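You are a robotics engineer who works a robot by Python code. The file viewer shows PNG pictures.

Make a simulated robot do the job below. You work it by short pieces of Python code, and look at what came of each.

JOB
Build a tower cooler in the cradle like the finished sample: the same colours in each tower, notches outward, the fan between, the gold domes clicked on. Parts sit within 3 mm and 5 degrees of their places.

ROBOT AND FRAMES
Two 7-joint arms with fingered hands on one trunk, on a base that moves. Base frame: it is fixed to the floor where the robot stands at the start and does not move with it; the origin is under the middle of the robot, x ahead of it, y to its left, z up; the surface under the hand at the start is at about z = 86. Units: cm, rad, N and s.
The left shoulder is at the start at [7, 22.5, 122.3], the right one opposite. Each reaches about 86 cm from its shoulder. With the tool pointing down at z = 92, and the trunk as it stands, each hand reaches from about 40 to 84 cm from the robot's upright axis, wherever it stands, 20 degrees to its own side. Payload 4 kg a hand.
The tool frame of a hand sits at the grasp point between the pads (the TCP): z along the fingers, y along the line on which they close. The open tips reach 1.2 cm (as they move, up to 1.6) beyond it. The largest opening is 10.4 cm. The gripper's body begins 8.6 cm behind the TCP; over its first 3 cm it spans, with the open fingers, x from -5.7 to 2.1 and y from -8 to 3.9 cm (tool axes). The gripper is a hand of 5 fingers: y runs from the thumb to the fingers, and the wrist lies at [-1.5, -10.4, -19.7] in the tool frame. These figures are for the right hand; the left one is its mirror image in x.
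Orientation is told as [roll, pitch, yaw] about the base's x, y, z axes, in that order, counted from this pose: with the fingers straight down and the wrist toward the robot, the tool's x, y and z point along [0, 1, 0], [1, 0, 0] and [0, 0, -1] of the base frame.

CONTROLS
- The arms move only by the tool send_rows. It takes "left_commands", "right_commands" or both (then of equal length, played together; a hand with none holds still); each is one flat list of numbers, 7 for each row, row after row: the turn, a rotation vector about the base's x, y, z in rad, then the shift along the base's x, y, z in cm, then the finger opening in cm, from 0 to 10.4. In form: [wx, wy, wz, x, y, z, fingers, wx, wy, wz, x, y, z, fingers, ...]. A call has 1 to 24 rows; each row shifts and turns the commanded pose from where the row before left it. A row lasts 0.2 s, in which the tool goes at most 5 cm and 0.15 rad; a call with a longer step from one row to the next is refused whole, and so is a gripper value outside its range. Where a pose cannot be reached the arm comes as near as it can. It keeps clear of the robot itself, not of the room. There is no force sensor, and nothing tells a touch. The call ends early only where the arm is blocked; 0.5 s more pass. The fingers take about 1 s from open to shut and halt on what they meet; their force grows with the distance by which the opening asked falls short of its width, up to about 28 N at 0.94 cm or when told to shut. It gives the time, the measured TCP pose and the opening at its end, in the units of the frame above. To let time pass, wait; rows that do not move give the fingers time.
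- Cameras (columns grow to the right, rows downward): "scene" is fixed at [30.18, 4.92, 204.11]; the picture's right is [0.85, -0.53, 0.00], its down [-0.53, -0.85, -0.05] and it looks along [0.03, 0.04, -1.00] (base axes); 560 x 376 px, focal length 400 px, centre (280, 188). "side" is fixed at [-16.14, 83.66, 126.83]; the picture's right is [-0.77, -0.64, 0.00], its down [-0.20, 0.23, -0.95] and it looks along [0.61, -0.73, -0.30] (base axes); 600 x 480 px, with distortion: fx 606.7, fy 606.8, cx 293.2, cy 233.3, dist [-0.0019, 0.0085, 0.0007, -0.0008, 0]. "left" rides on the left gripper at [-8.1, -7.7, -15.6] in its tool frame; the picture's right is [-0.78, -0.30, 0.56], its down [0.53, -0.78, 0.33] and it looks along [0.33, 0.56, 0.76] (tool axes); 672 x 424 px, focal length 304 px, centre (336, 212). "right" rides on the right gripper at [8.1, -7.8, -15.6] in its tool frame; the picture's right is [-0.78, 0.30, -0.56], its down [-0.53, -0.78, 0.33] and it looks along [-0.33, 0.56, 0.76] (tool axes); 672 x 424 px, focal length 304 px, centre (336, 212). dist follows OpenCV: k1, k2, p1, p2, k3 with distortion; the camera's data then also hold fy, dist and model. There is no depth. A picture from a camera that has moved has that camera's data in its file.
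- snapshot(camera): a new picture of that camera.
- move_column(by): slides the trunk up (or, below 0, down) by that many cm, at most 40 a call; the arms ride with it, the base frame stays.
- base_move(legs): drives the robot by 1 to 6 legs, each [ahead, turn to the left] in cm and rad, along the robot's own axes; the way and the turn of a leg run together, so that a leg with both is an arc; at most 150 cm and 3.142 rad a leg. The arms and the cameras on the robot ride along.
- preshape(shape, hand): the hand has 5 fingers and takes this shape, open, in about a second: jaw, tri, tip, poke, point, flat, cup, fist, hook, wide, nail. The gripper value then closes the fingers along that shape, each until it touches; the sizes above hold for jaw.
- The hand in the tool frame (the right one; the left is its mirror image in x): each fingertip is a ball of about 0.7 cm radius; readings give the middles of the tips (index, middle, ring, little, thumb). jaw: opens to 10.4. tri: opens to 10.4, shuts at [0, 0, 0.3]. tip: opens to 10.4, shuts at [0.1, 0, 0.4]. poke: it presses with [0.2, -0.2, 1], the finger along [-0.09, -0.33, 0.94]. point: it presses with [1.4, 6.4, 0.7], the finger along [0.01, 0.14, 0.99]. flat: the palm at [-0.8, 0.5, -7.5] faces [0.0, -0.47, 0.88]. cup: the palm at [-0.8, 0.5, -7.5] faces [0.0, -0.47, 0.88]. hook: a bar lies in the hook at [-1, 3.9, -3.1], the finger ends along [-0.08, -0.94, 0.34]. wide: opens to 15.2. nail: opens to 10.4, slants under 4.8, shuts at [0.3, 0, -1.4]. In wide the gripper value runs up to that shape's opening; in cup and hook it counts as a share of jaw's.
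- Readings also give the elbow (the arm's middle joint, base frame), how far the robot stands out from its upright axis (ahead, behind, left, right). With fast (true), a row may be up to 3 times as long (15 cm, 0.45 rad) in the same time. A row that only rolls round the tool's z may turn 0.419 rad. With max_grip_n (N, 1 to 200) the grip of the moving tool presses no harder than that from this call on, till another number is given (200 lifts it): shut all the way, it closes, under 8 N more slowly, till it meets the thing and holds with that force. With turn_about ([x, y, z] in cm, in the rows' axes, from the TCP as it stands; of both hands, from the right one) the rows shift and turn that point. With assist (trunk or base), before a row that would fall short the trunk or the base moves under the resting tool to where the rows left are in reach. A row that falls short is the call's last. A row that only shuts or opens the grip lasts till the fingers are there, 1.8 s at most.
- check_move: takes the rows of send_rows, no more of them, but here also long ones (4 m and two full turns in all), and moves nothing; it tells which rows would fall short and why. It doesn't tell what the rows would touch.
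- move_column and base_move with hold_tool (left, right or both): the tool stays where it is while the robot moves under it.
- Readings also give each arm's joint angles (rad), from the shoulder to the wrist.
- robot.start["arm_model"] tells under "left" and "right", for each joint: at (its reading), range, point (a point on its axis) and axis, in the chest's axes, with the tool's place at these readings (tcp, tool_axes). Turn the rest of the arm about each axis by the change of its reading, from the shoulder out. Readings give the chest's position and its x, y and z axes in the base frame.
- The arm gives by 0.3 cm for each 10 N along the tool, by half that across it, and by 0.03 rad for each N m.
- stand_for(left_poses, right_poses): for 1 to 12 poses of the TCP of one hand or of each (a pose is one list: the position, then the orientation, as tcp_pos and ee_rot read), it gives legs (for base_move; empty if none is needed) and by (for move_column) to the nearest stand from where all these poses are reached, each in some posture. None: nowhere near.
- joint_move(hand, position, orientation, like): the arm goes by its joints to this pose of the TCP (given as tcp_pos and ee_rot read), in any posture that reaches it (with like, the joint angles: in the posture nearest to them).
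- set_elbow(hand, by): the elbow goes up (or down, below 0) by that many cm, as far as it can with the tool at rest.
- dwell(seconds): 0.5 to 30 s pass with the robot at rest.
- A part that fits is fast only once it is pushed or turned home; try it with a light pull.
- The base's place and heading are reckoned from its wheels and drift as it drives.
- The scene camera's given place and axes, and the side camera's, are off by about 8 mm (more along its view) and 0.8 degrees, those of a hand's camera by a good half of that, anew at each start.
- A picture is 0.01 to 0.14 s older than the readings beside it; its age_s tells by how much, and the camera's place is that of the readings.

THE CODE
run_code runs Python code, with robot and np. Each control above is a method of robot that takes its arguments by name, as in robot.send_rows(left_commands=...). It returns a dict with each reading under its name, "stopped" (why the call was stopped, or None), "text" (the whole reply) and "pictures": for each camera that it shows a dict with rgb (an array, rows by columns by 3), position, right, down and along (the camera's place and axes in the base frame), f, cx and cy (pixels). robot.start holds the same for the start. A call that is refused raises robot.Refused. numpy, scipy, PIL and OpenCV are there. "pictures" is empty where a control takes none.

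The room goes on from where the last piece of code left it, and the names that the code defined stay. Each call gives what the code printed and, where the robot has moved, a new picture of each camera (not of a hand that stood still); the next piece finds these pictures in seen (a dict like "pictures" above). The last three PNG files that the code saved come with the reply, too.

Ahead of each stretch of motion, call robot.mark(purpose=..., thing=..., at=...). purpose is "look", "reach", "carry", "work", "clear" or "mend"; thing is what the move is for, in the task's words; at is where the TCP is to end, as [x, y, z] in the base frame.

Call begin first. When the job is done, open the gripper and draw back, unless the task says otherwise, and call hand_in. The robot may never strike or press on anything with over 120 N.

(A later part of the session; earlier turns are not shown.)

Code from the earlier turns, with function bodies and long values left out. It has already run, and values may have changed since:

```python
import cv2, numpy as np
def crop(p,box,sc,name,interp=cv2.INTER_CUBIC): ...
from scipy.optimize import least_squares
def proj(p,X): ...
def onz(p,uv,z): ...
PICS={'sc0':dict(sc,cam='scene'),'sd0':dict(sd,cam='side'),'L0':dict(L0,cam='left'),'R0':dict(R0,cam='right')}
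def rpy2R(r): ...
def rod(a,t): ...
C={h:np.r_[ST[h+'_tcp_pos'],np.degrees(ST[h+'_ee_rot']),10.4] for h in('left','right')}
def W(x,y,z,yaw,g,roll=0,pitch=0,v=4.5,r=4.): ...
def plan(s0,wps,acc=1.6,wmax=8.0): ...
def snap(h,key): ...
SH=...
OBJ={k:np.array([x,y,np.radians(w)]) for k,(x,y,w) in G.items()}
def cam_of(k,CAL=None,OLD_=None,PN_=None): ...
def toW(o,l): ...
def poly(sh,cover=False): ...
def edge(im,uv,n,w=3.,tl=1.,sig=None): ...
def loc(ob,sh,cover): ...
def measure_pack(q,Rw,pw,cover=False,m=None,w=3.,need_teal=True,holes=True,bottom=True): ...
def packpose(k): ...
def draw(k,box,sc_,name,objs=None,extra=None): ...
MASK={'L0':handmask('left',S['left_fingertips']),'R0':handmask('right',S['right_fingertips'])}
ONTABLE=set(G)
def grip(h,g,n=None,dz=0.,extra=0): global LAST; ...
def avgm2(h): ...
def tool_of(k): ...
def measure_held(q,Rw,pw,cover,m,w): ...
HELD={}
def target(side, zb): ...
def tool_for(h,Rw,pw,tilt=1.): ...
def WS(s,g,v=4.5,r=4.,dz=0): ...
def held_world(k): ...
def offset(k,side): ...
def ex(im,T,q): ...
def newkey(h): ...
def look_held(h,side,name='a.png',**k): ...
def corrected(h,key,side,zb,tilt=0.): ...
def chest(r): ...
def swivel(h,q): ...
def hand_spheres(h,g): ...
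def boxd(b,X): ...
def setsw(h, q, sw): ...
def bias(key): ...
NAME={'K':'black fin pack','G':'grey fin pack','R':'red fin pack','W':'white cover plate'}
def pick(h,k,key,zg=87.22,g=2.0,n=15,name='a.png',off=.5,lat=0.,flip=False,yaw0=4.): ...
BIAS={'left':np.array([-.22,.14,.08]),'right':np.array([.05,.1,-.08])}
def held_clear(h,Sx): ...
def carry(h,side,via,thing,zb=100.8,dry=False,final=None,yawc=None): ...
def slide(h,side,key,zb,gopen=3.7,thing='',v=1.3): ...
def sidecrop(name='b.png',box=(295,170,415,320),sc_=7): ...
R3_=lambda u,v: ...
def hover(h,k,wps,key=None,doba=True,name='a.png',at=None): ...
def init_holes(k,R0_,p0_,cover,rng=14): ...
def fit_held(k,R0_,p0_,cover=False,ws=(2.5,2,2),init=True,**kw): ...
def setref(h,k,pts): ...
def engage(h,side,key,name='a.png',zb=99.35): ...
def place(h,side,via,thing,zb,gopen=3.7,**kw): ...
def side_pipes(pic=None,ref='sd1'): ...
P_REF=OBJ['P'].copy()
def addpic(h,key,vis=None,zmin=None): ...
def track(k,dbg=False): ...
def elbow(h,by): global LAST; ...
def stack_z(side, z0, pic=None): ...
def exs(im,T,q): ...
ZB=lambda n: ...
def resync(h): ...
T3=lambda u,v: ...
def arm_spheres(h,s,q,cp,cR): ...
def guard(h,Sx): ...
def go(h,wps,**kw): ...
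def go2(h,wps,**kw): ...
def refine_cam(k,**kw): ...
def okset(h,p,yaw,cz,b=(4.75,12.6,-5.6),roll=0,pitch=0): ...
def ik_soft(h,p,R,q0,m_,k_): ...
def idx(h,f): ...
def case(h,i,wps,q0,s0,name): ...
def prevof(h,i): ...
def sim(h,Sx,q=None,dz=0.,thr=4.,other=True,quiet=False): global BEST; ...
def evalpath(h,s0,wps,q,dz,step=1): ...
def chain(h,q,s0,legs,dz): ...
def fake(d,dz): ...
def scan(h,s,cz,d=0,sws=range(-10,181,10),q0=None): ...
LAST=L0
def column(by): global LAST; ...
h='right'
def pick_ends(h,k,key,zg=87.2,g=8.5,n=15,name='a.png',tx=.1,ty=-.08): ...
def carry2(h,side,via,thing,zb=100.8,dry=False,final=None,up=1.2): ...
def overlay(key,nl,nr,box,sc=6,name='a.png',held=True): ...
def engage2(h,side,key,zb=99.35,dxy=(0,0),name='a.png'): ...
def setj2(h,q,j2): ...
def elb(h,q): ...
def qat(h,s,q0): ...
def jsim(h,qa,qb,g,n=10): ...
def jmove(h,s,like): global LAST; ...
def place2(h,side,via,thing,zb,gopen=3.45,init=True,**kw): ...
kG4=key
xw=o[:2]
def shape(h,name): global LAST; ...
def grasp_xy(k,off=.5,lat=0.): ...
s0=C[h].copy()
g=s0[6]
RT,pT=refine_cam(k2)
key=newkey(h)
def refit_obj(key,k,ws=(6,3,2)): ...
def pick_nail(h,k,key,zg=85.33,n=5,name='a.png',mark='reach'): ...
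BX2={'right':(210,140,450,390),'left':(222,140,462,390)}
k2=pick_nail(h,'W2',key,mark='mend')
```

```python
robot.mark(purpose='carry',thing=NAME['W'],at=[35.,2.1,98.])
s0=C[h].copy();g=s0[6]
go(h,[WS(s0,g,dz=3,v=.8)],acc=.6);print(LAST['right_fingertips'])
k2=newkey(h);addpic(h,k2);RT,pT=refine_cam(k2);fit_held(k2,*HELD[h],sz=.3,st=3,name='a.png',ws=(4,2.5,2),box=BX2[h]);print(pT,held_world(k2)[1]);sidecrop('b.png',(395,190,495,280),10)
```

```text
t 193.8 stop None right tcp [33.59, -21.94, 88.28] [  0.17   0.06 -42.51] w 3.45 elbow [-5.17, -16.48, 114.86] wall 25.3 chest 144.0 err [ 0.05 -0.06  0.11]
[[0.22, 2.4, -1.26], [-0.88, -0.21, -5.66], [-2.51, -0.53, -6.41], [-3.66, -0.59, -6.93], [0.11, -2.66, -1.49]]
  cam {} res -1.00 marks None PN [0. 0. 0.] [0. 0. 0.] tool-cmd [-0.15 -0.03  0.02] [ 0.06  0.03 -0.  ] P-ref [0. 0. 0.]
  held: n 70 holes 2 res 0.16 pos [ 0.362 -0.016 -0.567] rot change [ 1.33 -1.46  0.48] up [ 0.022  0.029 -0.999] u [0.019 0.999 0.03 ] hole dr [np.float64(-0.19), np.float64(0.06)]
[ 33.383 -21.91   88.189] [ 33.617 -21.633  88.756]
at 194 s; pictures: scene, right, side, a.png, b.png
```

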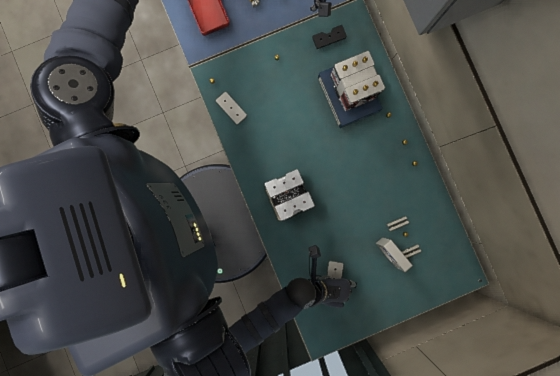

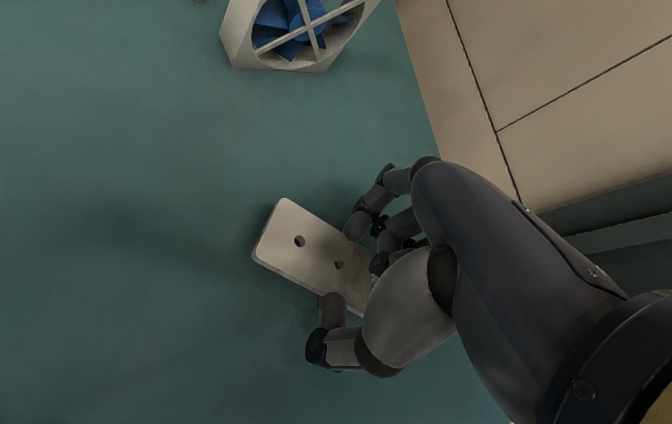

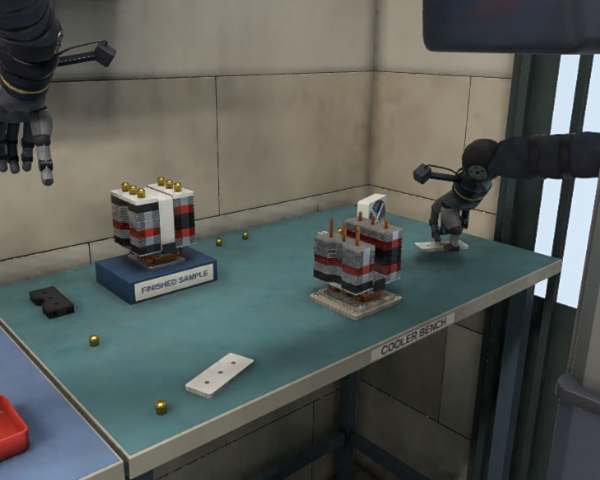

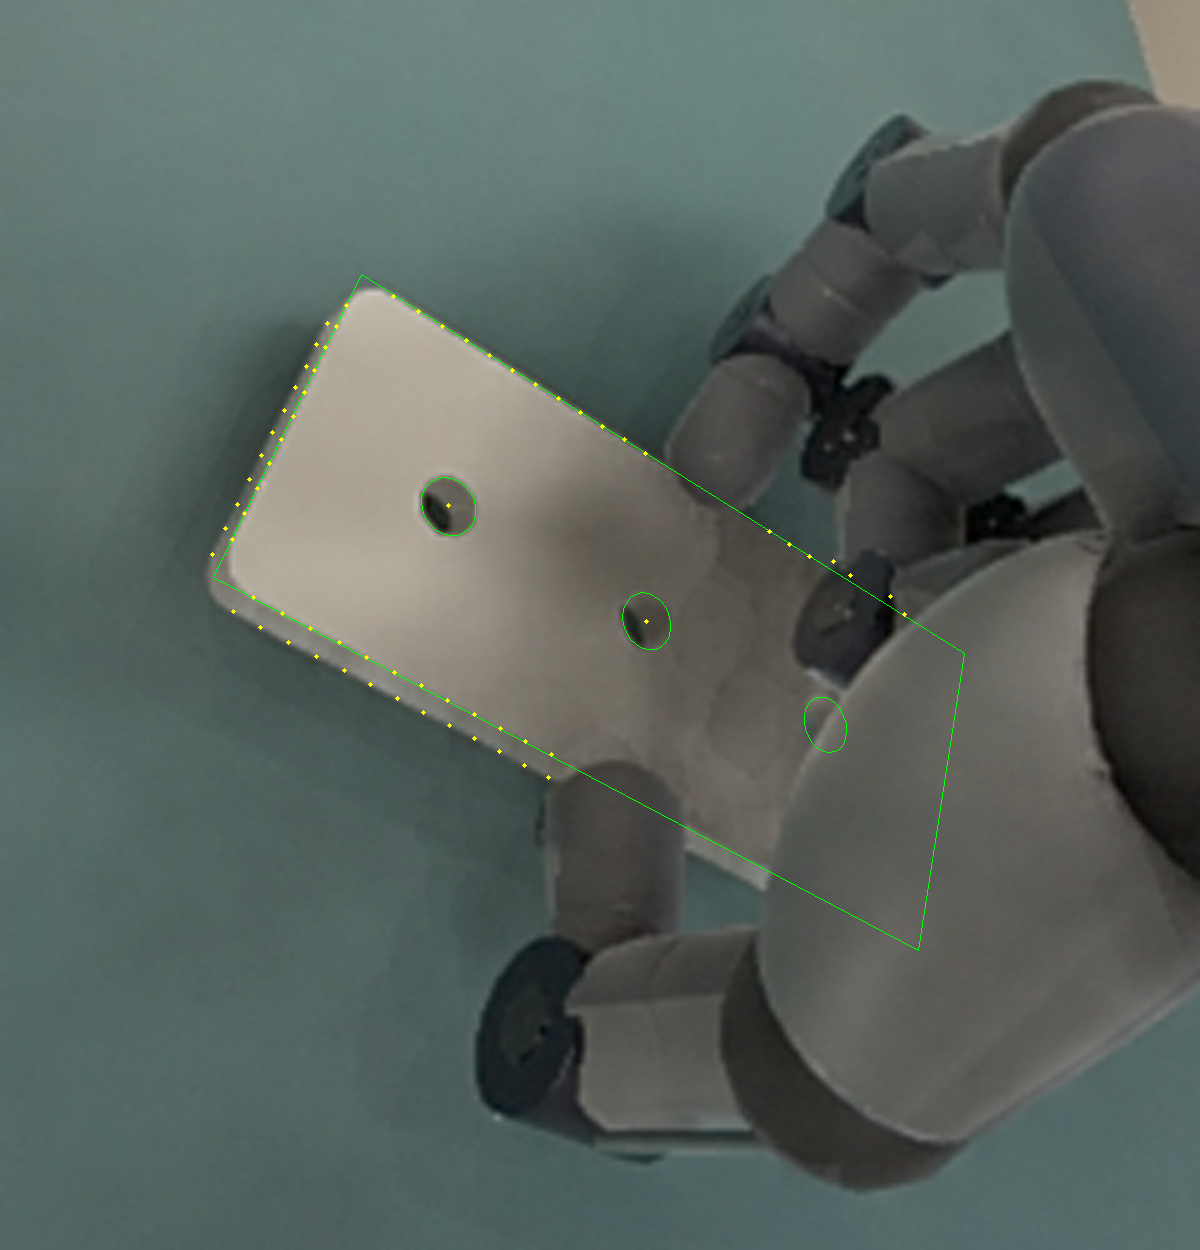

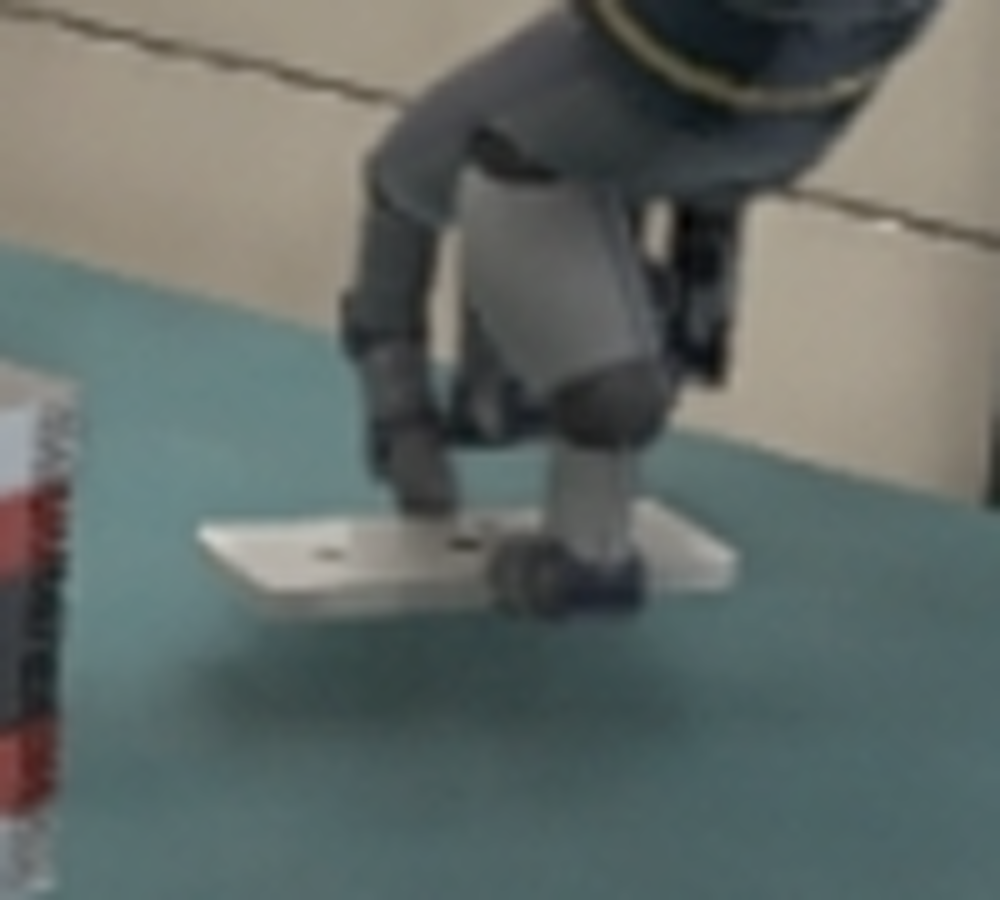

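```python
s0=C[h].copy();q=np.array(LAST['right_joint angles']);Rt,pt=target(-1,100.8);sE=tool_for(h,Rt,pt,tilt=0);print(sE,q);res_=[]
for x in(37,42,46):
  for y in(-7,-2,3):
    for yw_ in(-30,-10,10):
        via=[W(x-2,-12,96,-41+(yw_+41)*.4,g),W(x,y,101.5,yw_,g)];wps=via+[WS(sE,g,dz=1.2,r=1,v=3.5),WS(sE,g,v=.6)]
        qq,m,n=evalpath(h,s0,wps,q,0);res_.append((m['wall'],x,y,yw_,n,m['j4'],m['j2'],m['torso'],round(swivel(h,qq))))
for r_ in sorted(res_,reverse=True)[:14]:print(r_)
qb=setj2(h,qat(h,np.r_[sE[:2],104,sE[3:6],0],qq),.35)
sM=np.array([36,-9,101,0,0,60,0]);qb=setj2(h,qat(h,sM,qq),.3);jsim(h,q,qb,4,10)
```

```text
[ 35.36    1.99  100.233   0.     -0.     79.421] [-0.52   0.232 -0.045  1.941 -0.349 -0.977  0.976]
(3.9, 46, -2, -30, 27, 0.3, -0.04, 6.62, 47)
(3.81, 46, -7, -30, 26, 0.29, 0.05, 7.59, 47)
(3.79, 46, 3, -30, 28, 0.31, -0.12, 6.29, 48)
(3.74, 37, 3, -30, 28, 0.21, -0.11, 3.34, 48)
(3.73, 42, 3, -30, 28, 0.27, -0.12, 5.08, 48)
(3.69, 46, 3, -10, 25, 0.33, 0.04, 7.14, 48)
(3.66, 46, -2, -10, 24, 0.32, 0.14, 8.24, 48)
(3.65, 42, -2, -30, 27, 0.25, -0.03, 5.26, 48)
(3.55, 42, 3, -10, 25, 0.29, 0.06, 5.71, 49)
(3.48, 46, -7, -10, 24, 0.32, 0.18, 9.88, 48)
(3.43, 37, 3, -10, 24, 0.22, 0.07, 3.8, 49)
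(3.38, 42, -7, -30, 26, 0.24, 0.07, 6.17, 48)
(3.37, 37, -2, -30, 27, 0.19, -0.01, 3.47, 49)
(3.36, 42, -2, -10, 24, 0.27, 0.16, 6.57, 49)
   [ 33.5 -22.   88.3   0.1  -0.1 -42.5] elbow [ -5. -17. 115.] {'table': 1.2}
   [ 33.7 -21.   88.8  -1.7   3.9 -35.9] elbow [ -5. -17. 115.] {'table': 1.5}
   [ 33.9 -19.8  89.4  -2.4   7.6 -28.3] elbow [ -4. -17. 115.] {'table': 1.9}
   [ 34.1 -18.5  90.2  -2.1  10.7 -19.6] elbow [ -3. -18. 114.] {'table': 2.6}
   [ 34.4 -17.2  91.3  -0.9  12.9  -9.8] elbow [ -3. -18. 114.] {'table': 3.6}
   [ 34.6 -15.8  92.5   0.8  13.8   0.8] elbow [ -2. -18. 114.] {'table': 4.7}
   [ 34.9 -14.4  93.9   2.5  13.4  12.2] elbow [ -1. -19. 114.] {}
   [ 35.2 -13.   95.5   3.8  11.5  23.9] elbow [ -0. -19. 114.] {}
   [ 35.5 -11.7  97.2   4.1   8.4  35.8] elbow [  0. -19. 113.] {}
   [ 35.8 -10.3  99.    2.9   4.4  47.8] elbow [  1. -20. 113.] {'plates': 5.9}
   [ 36.  -9. 101.   0.  -0.  60.] elbow [  2. -20. 113.] {'plates': 5.4}
at 194 s; pictures: none, as the robot has not moved
```

```python
BIAS['right']=np.array([.05,-.03,-.03])
via=[W(39,-13,95,-28,g),W(41.5,-3,101.3,-8,g)]
carry2(h,-1,via,NAME['W'],final=98.,up=1.3,zb=100.9)
print(LAST['right_fingertips'])
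ZM=98.6
key,(d,e)=look_held(h,-1,name='c.png',sz=.2,st=3,box=BX2[h]);sidecrop()
```

```text
sim right 24 rows ikerr 0.001 sw 49 elbow [ 13. -31. 118.] q2 0.68 near limits {} {'table/hand': (1.3, 1), 'plates/hand': (0.7, 24), 'cooler/hand': (-1.0, 24), 'ribs/elbow': (3.2, 22)}
  load clearance {'plates': (1.2, 7), 'cooler': (0.6, 24)}
   {'wall': 3.18, 'torso': 7.04, 'j4': 0.26, 'j6': 0.65, 'j2': 0.2, 'obs': 8.35, 'err': 0.0, 'jo': 0.64} [ 35.31   2.02 100.36   0.    -0.    79.42]
 t 199.1 stop None right tcp [35.29, 1.84, 100.26] [ 0.11  0.17 79.53] w 0.03 elbow [13.57, -31.29, 118.53] wall 13.5 chest 144.05 err [-0.02 -0.18 -0.1 ]
[[0.35, 0.5, -1.27], [-0.9, -0.4, -4.69], [-2.51, -0.61, -5.5], [-3.64, -0.76, -6.15], [0.24, -0.84, -1.5]]
  cam {'K1': 9, 'W1': 23, 'P': 3} res 0.50 marks [ 0.4  0.1  0.1  0.   0.  -0.7 -0.4  0.   0.   0.2] PN [-0.05 -0.08  0.02] [ 0.06  0.03 -0.07] tool-cmd [ 0.02 -0.06 -0.15] [-0.23 -0.07  0.1 ] P-ref [-0.04  0.01  0.38]
  holes weak [np.float32(-0.0032974607), np.float32(0.028192844)]
  held: n 40 holes 0 res 0.50 pos [ 0.356  0.068 -0.533] rot change [1.67 1.38 0.05] up [-0.002  0.059 -0.998] u [0.019 0.998 0.058] hole dr []
  need shift [-0.005 -0.046] turn [ 3.51 -0.64  0.31] bottom z 100.75
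at 199 s; pictures: scene, right, side, c.png, b.png
```

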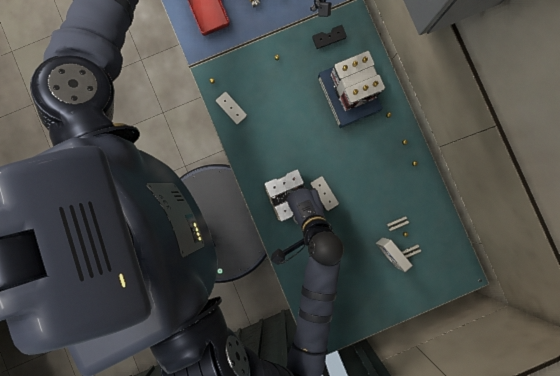

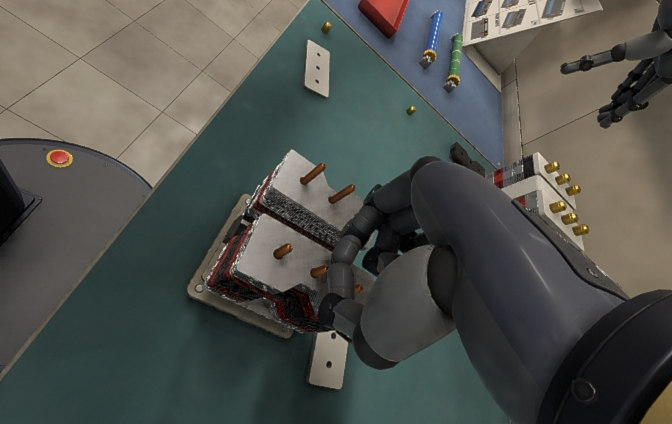

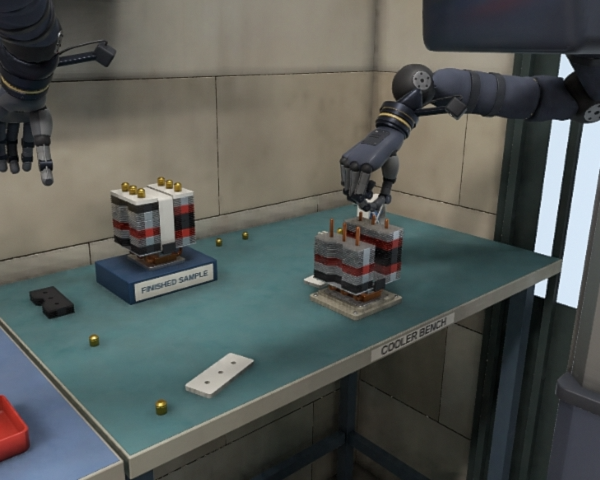

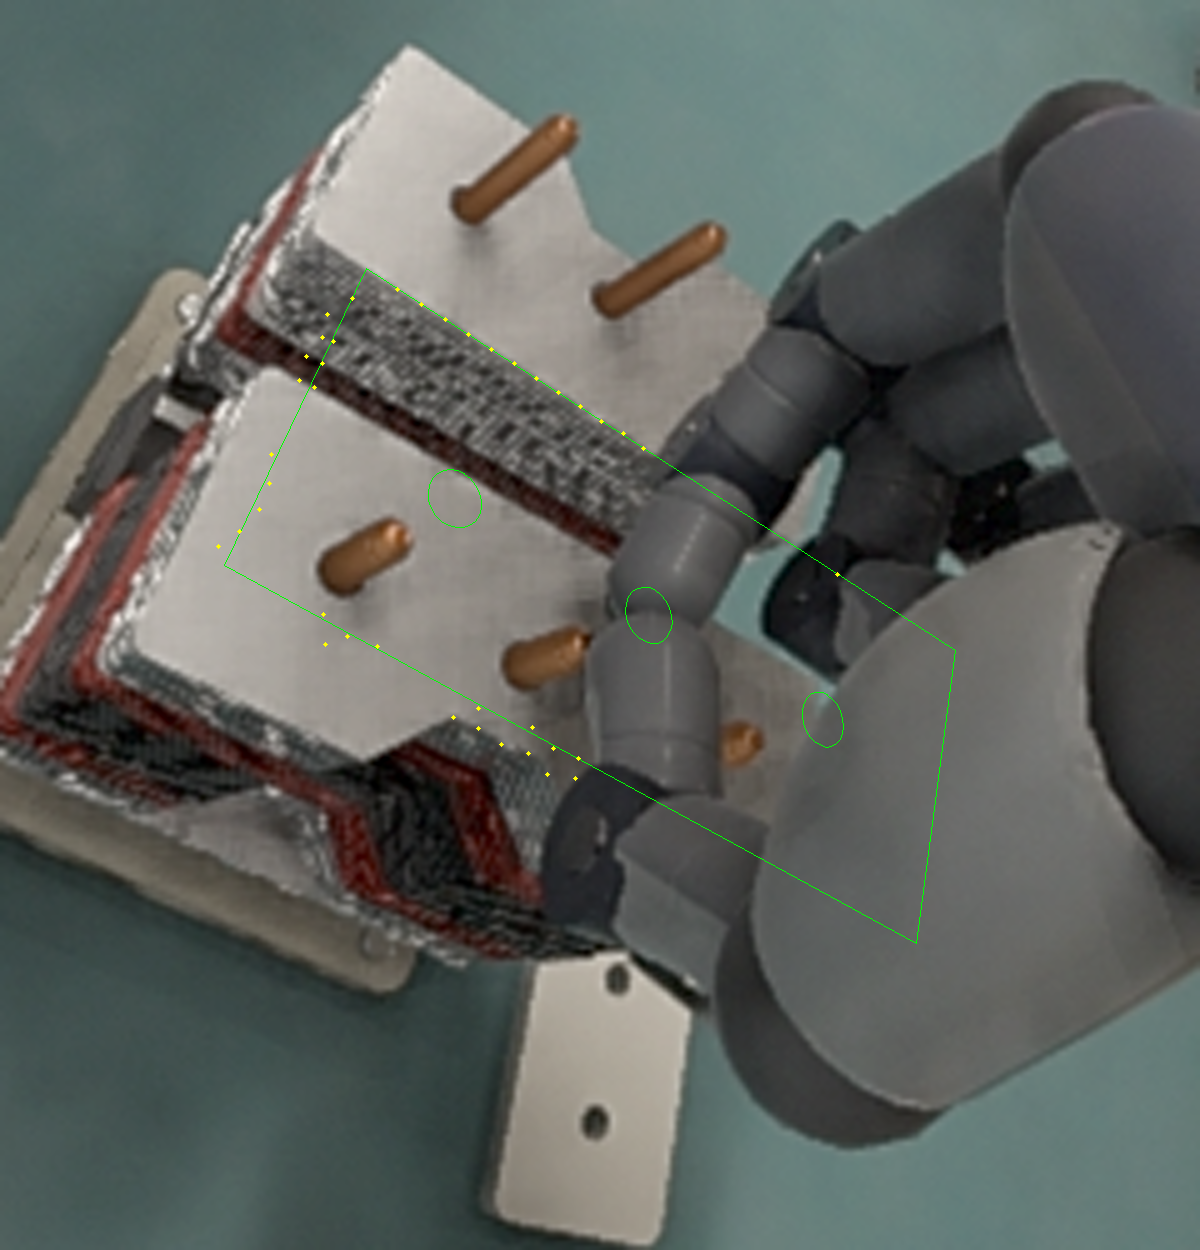

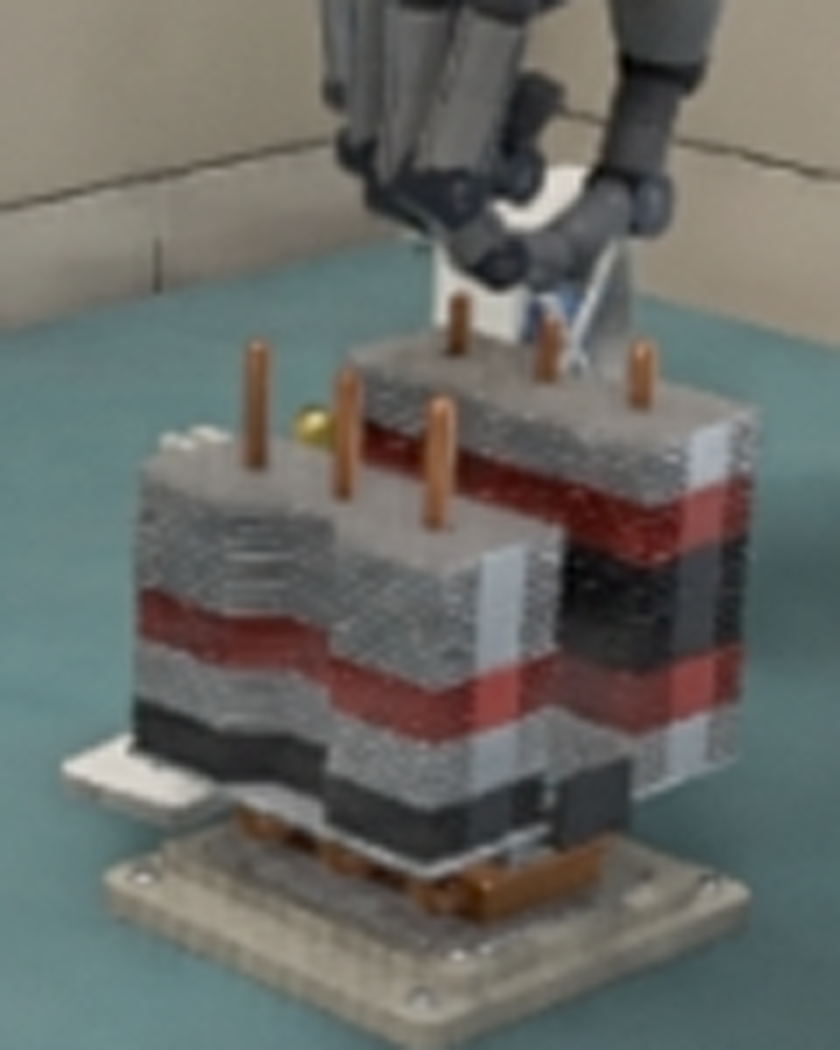

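```python
print(key)
ks='sc_w2';snap('scene',ks);qs=cam_of(ks);crop(PICS[ks],(255,160,355,230),12,'b.png')
qh=cam_of(key)
for uv in((210+595/5,140+1123/5),(210+617/5,140+978/5)): print(onz(qh,np.array(uv),SH['zt']+.55))
A,B=[onz(qh,np.array(uv),SH['zt']+.55) for uv in((210+595/5,140+1123/5),(210+617/5,140+978/5))]
d=B-A;OBJ['W2']=np.array([B[0],B[1],np.arctan2(d[1],d[0])-np.pi/2]);print(OBJ['W2'],np.degrees(OBJ['W2'][2]))
ONTABLE.add('W2');refit_obj(key,'W2',ws=(3,2));draw(key,(280,300,380,410),10,'a.png',objs=['W2']);draw(ks,(255,160,355,230),12,'c.png',objs=['W2'])
Rn=rod([0,0,1.],-P_REF[2]);print('in cooler frame',(toW(OBJ['W2'],np.c_[poly(SH,True),np.zeros(4)])-np.r_[P_REF[:2],0])@Rn.T)
```

```text
R65
[44.965 -2.504 86.456]
[44.983  0.321 86.456]
[44.983  0.321 -0.006] -0.37178745929907453
   W2 [45.014  0.299 -0.016] -0.94 14 res 0.31
in cooler frame [[ -7.945 -12.871   0.   ]
 [  1.585 -11.444   0.   ]
 [  0.988  -7.453   0.   ]
 [ -8.543  -8.881   0.   ]]
at 199 s; pictures: b.png, a.png, c.png
```

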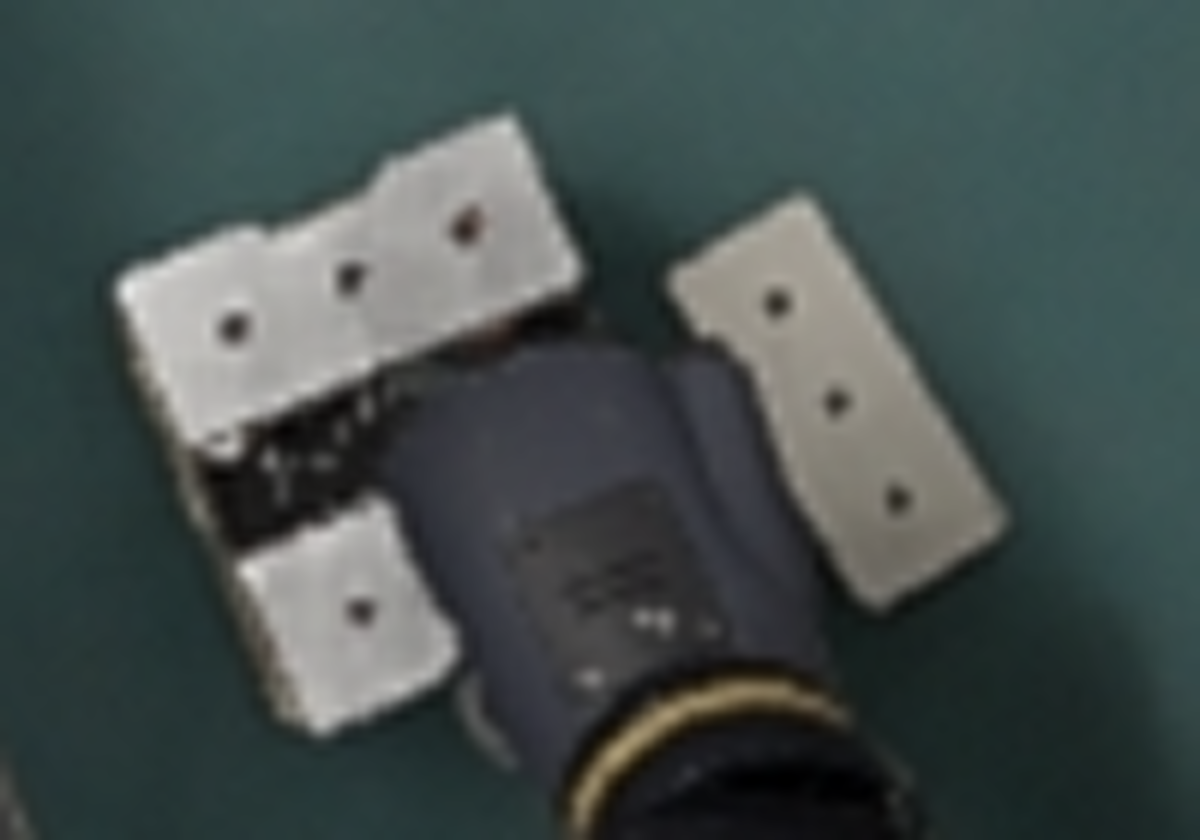

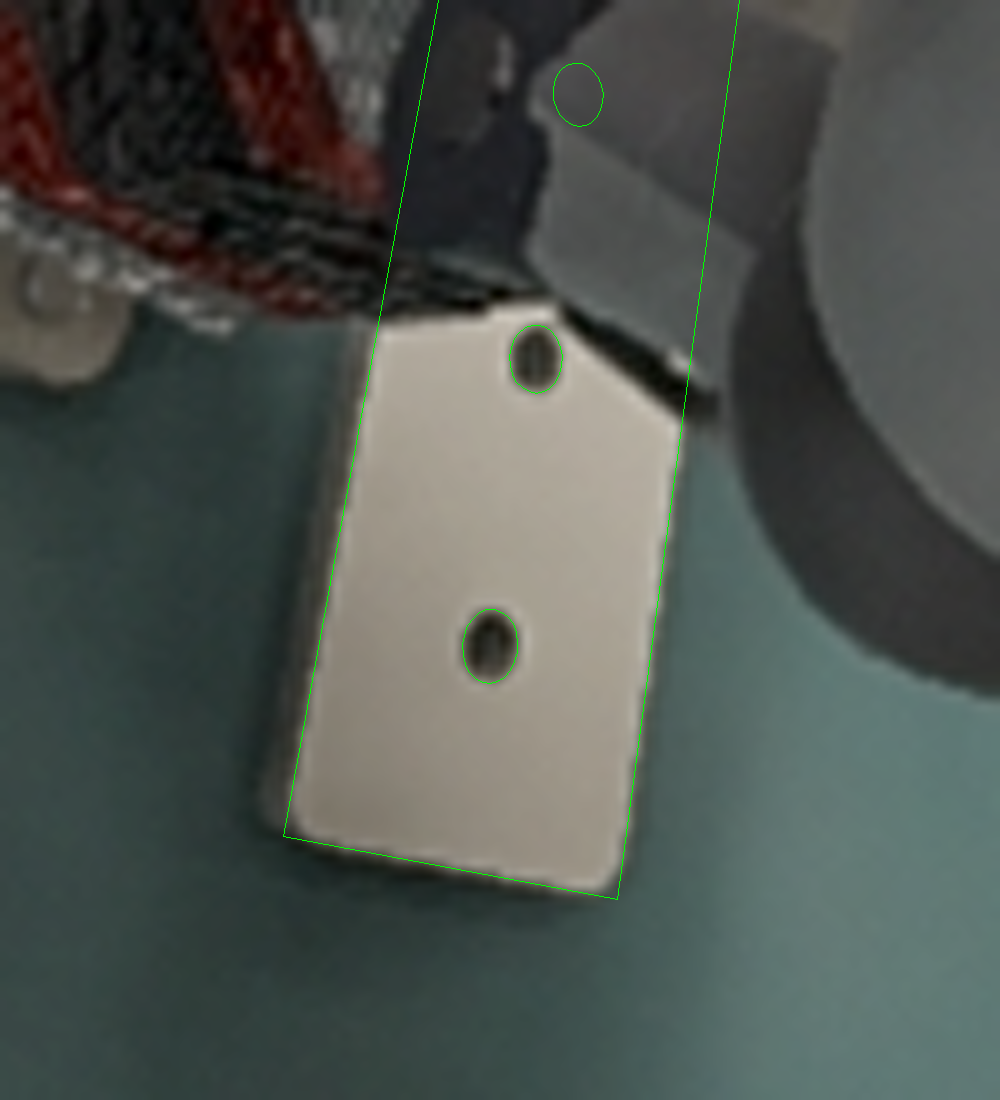

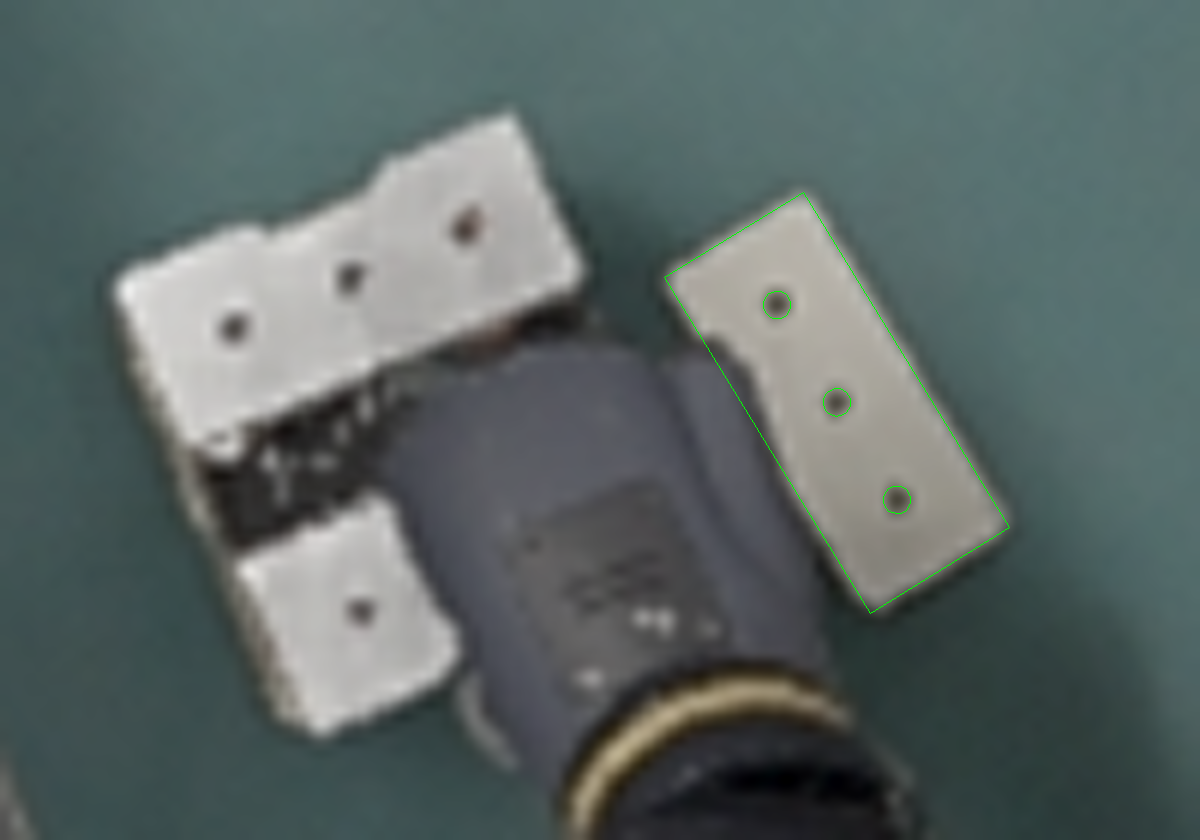

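```python
def scan2(h,s,cz=144,lo=-20,hi=130):
    import io,contextlib
    with contextlib.redirect_stdout(io.StringIO()): sol=scan(h,s,cz)
    for k in sorted(sol):
        if k[1]<0 and lo<=k[0]<=hi: print('   ',k[0],sol[k][0].round(2),'wall %.0f torso %.0f'%sol[k][1:])
    return sol
for nm,s in[('cover 170',[35,2.1,102,0,0,170.4,9]),('cover -9.6',[35,2.1,102,0,0,-9.6,9]),('pick',[45,.3,87,0,0,89,9]),('fan 170 hi',[35.55,5.44,108.3,0,0,170.4,9]),('fan -9.6 hi',[35.55,5.44,108.3,0,0,-9.6,9]),('edge 81',[18.5,-12,86.5,0,0,81,4])]:
    print(nm);scan2(h,s)
qg=cam_of(kG4);im=qg['rgb'].astype(float);pts=[]
for u in range(10,370,20):
    v0=173+(u)*(424-173)/371;o=edge(im,np.array([u,v0]),np.array([-.56,.83]),3,2.)
    if o: pts.append(onz(qg,np.array([u,v0])+o[0]*np.array([-.56,.83]),SH['zt'])[:2])
pts=np.array(pts);pf=np.polyfit(pts[:,1],pts[:,0],1);print(pf,np.degrees(np.arctan(pf[0])),(pts[:,0]-np.polyval(pf,pts[:,1])).round(2),pts[[0,-1]])
```

```text
cover 170
    45 [ 0.61  0.39 -1.07  1.75  1.34 -1.94 -1.84] wall 13 torso 17
    60 [ 0.68  0.42 -1.16  1.75  1.41 -1.86 -1.83] wall 12 torso 19
    75 [ 0.91  0.47 -1.46  1.75  1.59 -1.64 -1.81] wall 11 torso 21
    90 [ 1.15  0.46 -1.76  1.75  1.77 -1.41 -1.83] wall 12 torso 23
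    105 [ 1.4   0.38 -2.08  1.75  1.99 -1.17 -1.92] wall 15 torso 23
    120 [ 1.57  0.27 -2.31  1.75  2.21 -0.99 -2.03] wall 19 torso 23
cover -9.6
    -15 [-0.46  0.01 -0.57  2.3  -0.56 -1.33  0.51] wall 23 torso 3
    0 [-0.22  0.3  -0.81  2.3  -0.46 -1.52  0.85] wall 14 torso 4
    15 [-0.02  0.45 -1.01  2.3  -0.37 -1.62  1.08] wall 10 torso 5
    30 [ 0.16  0.53 -1.19  2.3  -0.28 -1.68  1.26] wall 8 torso 6
    45 [ 0.45  0.59 -1.47  2.3  -0.14 -1.74  1.53] wall 7 torso 7
    60 [ 0.64  0.59 -1.66  2.3  -0.05 -1.76  1.69] wall 7 torso 7
    75 [ 1.06  0.48 -2.07  2.3   0.17 -1.73  2.09] wall 11 torso 7
    90 [ 1.08  0.47 -2.1   2.3   0.19 -1.73  2.12] wall 11 torso 7
    105 [ 1.4   0.23 -2.41  2.3   0.38 -1.61  2.51] wall 20 torso 7
pick
    -15 [ 0.13 -0.14  0.06  1.35  0.5  -1.55 -1.72] wall 25 torso 7
    0 [ 0.13  0.01 -0.14  1.35  0.68 -1.47 -1.58] wall 23 torso 9
    15 [ 0.17  0.18 -0.37  1.35  0.88 -1.34 -1.45] wall 18 torso 12
    30 [ 0.21  0.26 -0.49  1.35  0.97 -1.26 -1.39] wall 16 torso 13
    45 [ 0.28  0.35 -0.66  1.35  1.09 -1.16 -1.33] wall 13 torso 15
    60 [ 0.49  0.52 -1.08  1.35  1.36 -0.91 -1.22] wall 9 torso 19
    75 [ 0.73  0.58 -1.49  1.35  1.61 -0.68 -1.2 ] wall 8 torso 21
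    90 [ 0.8   0.58 -1.61  1.35  1.69 -0.62 -1.2 ] wall 8 torso 22
    105 [ 1.    0.54 -1.94  1.35  2.   -0.44 -1.3 ] wall 9 torso 24
    120 [ 1.22  0.41 -2.36  1.35  2.82 -0.27 -1.85] wall 13 torso 24
fan 170 hi
    45 [ 0.76  0.32 -1.12  1.8   1.51 -1.95 -1.65] wall 15 torso 18
    60 [ 0.92  0.38 -1.31  1.8   1.63 -1.78 -1.65] wall 14 torso 19
    75 [ 0.99  0.39 -1.39  1.8   1.68 -1.72 -1.66] wall 14 torso 19
    105 [ 1.45  0.35 -1.94  1.8   2.04 -1.27 -1.79] wall 16 torso 19
    120 [ 1.67  0.24 -2.2   1.8   2.28 -1.07 -1.94] wall 20 torso 19
fan -9.6 hi
    -15 [-0.35 -0.1  -0.72  2.38 -0.68 -1.57  0.45] wall 24 torso -1
    0 [-0.11  0.13 -0.89  2.38 -0.53 -1.77  0.74] wall 20 torso 1
    15 [ 0.08  0.26 -1.03  2.38 -0.4  -1.88  0.96] wall 16 torso 3
    30 [ 0.37  0.38 -1.27  2.38 -0.18 -1.97  1.28] wall 13 torso 5
    60 [ 0.82  0.43 -1.66  2.38  0.16 -1.98  1.77] wall 12 torso 7
    75 [ 1.19  0.34 -1.97  2.38  0.41 -1.87  2.15] wall 16 torso 7
    90 [ 1.22  0.33 -1.99  2.38  0.43 -1.86  2.17] wall 16 torso 7
    105 [ 1.5   0.16 -2.22  2.38  0.6  -1.69  2.48] wall 22 torso 7
edge 81
    0 [-0.42 -0.33  0.69  1.89  0.53 -1.79 -2.27] wall 16 torso 4
    15 [-0.45 -0.3   0.65  1.89  0.56 -1.77 -2.23] wall 16 torso 4
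    30 [-0.58 -0.07  0.42  1.89  0.77 -1.6  -2.01] wall 16 torso 5
    45 [-0.68  0.23  0.18  1.89  0.97 -1.34 -1.79] wall 14 torso 10
    60 [-0.69  0.3   0.12  1.89  1.01 -1.27 -1.75] wall 12 torso 12
    75 [-0.7   0.5  -0.03  1.89  1.11 -1.09 -1.64] wall 6 torso 16
    90 [-0.66  0.75 -0.25  1.89  1.21 -0.84 -1.51] wall -0 torso 22
    105 [-0.56  0.92 -0.47  1.89  1.28 -0.66 -1.42] wall -3 torso 22
    120 [ 2.83  2.05  2.29  1.89  1.33 -0.44 -1.3 ] wall -6 torso 23
[ 0.169 22.272] 9.58080138421264 [-0.    0.    0.01 -0.   -0.   -0.    0.01 -0.   -0.01 -0.   -0.    0.    0.   -0.01  0.01  0.01 -0.   -0.01] [[ 23.571   7.722]
 [ 19.419 -16.855]]
at 199 s; pictures: none, as the robot has not moved
```

```python
s0=C[h].copy();xw=OBJ['W2'][:2].copy();yw=np.degrees(OBJ['W2'][2])+90
robot.mark(purpose='mend',thing=NAME['W'],at=[*map(float,xw),87.])
wps=[W(36.5,1.8,101.6,80,0,v=3,r=1.5),W(45.3,.3,101,yw,0,r=3.5),W(*xw,90.3,yw,0,v=3)]
sim(h,plan(s0,wps))
go(h,wps);shape(h,'tri')
key=newkey(h);addpic(h,key);refine_cam(key);draw(key,(100,60,460,420),4,'a.png',objs=['W2','P']);print(bias(key),swivel(h,LAST['right_joint angles']))
```

```text
sim right 8 rows ikerr 0.000 sw 51 elbow [ 20. -26. 117.] q2 0.49 near limits {} {'cooler/hand': (-0.7, 1), 'plates/hand': (1.0, 1), 'ribs/elbow': (3.0, 1), 'plates/palm': (2.8, 8), 'table/hand': (3.2, 8)}
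 t 201.2 stop None right tcp [45.12, 0.4, 90.35] [-0.06  0.06 88.87] w 0.03 elbow [20.73, -26.05, 117.02] wall 19.8 chest 144.05 err [0.11 0.1  0.05]
 t 202.1 stop None right tcp [45.15, 0.39, 90.36] [ 0.    0.   88.81] w 9.67 elbow [20.54, -25.96, 116.98] wall 19.8 chest 144.05 err [0.14 0.09 0.06]
  tips [[0.64, 5.15, 0.44], [-0.92, 5.47, 0.49], [-2.59, -0.66, -5.64], [-3.65, -0.64, -6.55], [0.08, -5.69, 0.31]]
  cam {'K1': 8, 'P': 3, 'W2': 30} res 0.53 marks None PN [ 0.02 -0.01  0.02] [-0.01 -0.1   0.05] tool-cmd [0.08 0.01 0.11] [ 0.05  0.05 -0.25] P-ref [-0.06  0.    0.32]
(array([0.079, 0.013, 0.109]), array([ 0.053,  0.051, -0.249])) 51.09917253405397
at 202 s; pictures: scene, right, side, a.png
```

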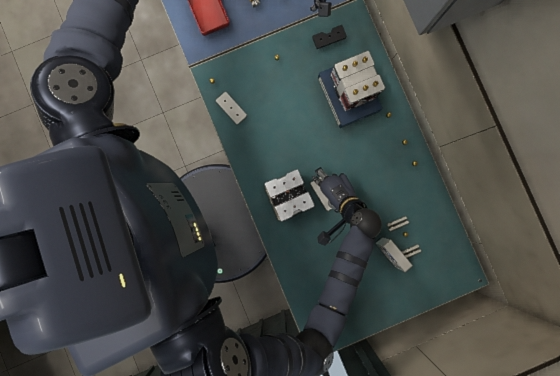

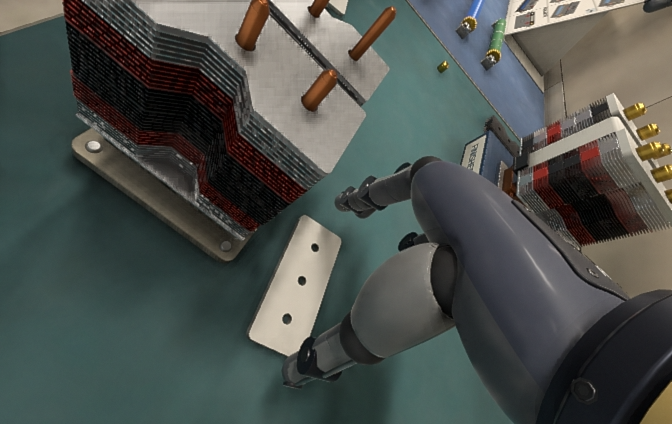

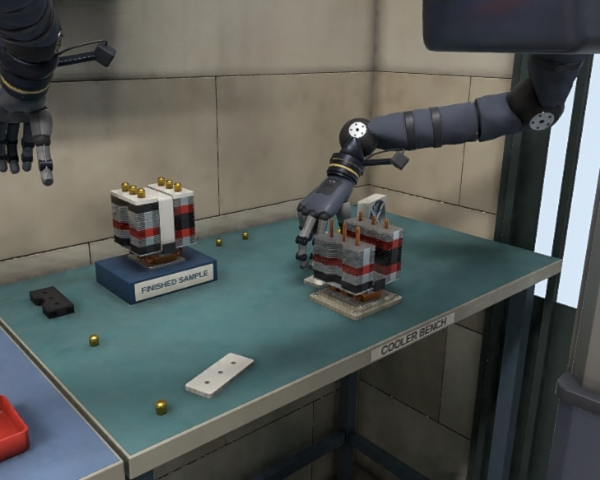

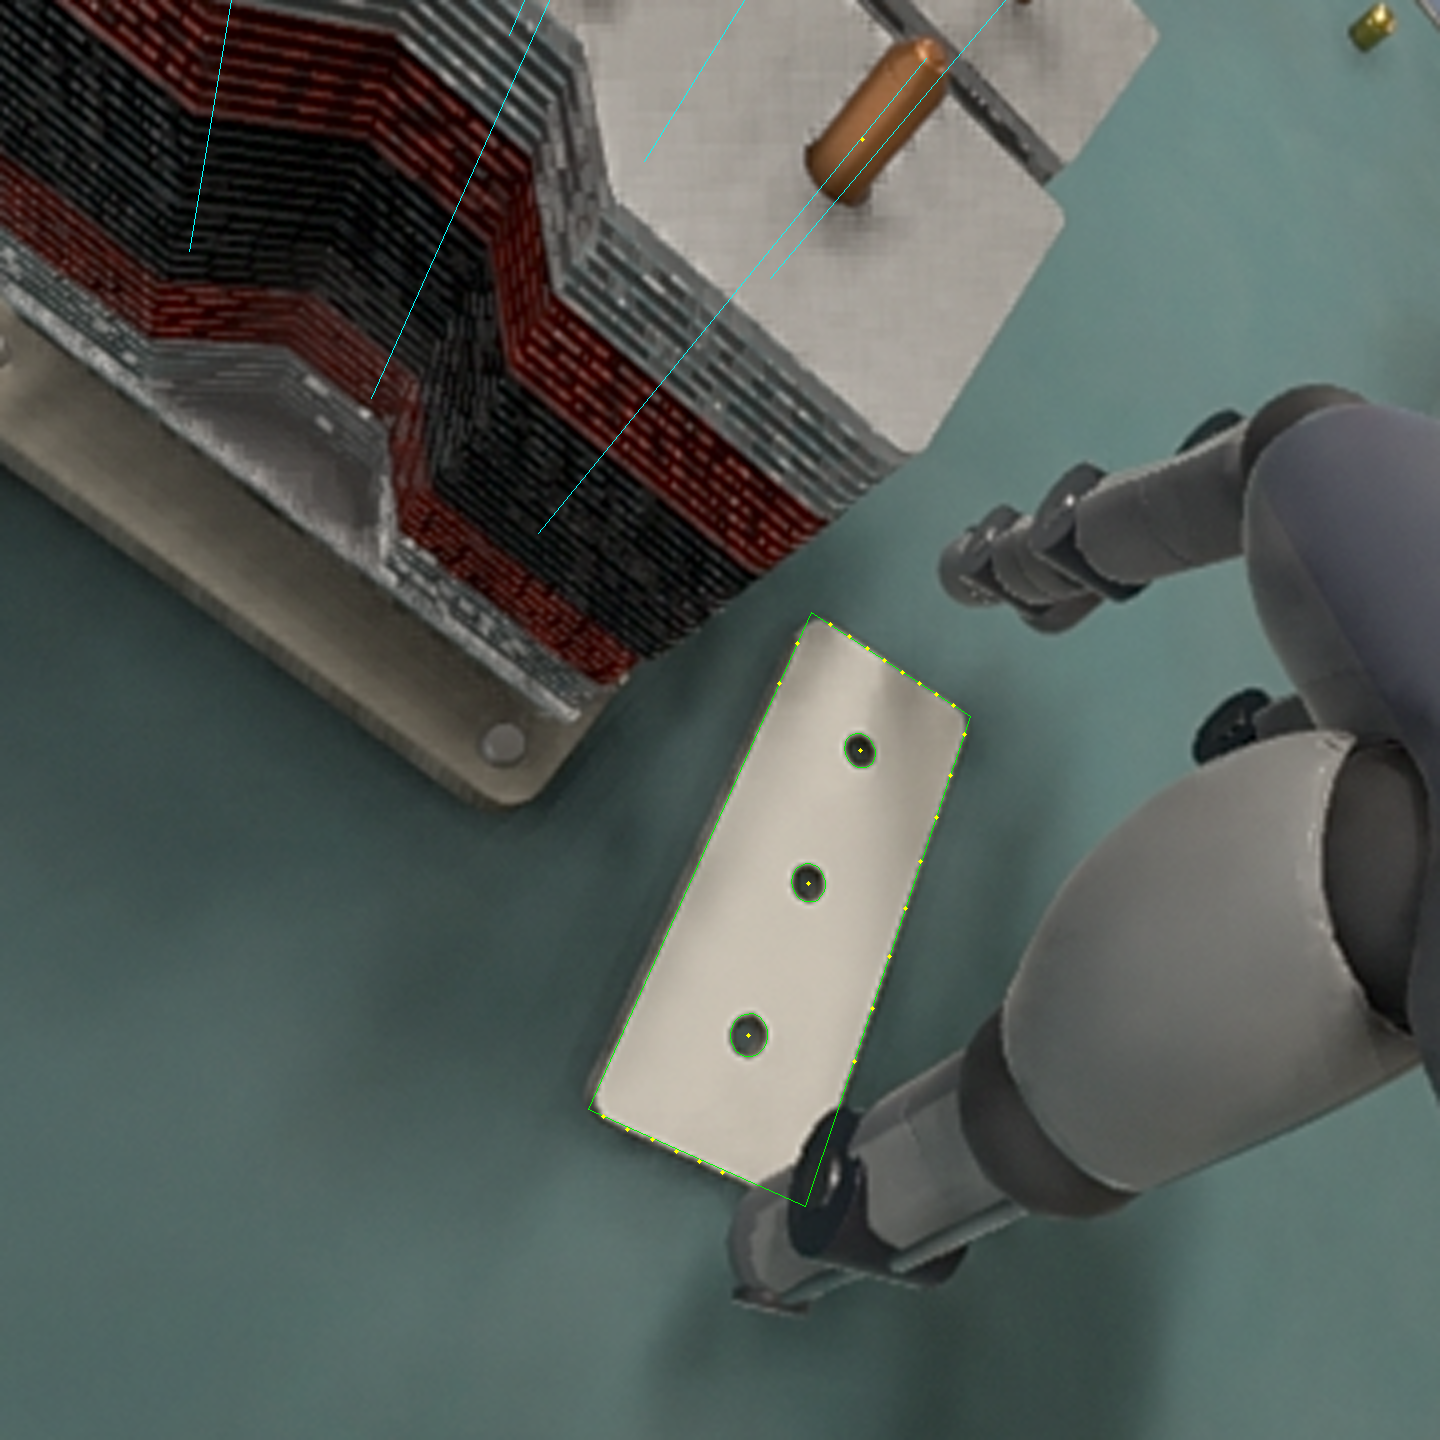

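```python
b,br=bias(key);o=OBJ['W2'];yw=np.degrees(o[2])+90;R_=rpy2R(np.radians([0,0,yw]))
s=np.r_[o[:2]-(R_@[0,0,0])[:2]-b[:2],86.76-b[2],0,-1.,yw-br[2]];print(s)
r=go2(h,[WS(s,10.4,v=2,dz=1.5,r=.8),WS(s,10.4,v=.7)],tail=8.0,n=15);print(r[h+'_fingertips'])
ONTABLE.discard('W2');k2=newkey(h);addpic(h,k2);RT,pT=refine_cam(k2);Rw,pw=packpose('W2');print(pT,RT.T@(pw-pT))
fit_held(k2,RT.T@Rw,RT.T@(pw-pT),cover=True,sz=.1,st=1.,name='a.png',ws=(4,2.5,2),box=(230,160,420,400),init=False,sc_=6)
```

```text
[44.935  0.286 86.651  0.    -1.    89.308]
 t 204.2 stop None right tcp [45.19, 0.29, 87.11] [-0.34 -1.09 89.15] w 9.27 elbow [20.32, -24.78, 116.07] wall 21.0 chest 144.05 err [0.25 0.   0.46]
[[0.86, 5.19, 0.32], [-0.84, 5.21, 0.39], [-2.55, -0.69, -5.84], [-3.61, -0.81, -6.52], [-0.05, -5.39, 0.23]]
  cam {} res -1.00 marks None PN [0. 0. 0.] [0. 0. 0.] tool-cmd [0.18 0.08 0.27] [ 0.09 -0.37 -0.16] P-ref [0. 0. 0.]
[45.118  0.364 86.924] [ 0.109 -0.086  1.015]
  held: n 84 holes 3 res 0.11 pos [ 0.04  -0.079  1.026] rot change [-0.09  0.28 -0.76] up [-0.011  0.018 -1.   ] u [-1.     0.011  0.011] hole dr [np.float64(0.01), np.float64(-0.06), np.float64(-0.1)]
at 204 s; pictures: scene, right, side, a.png
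```

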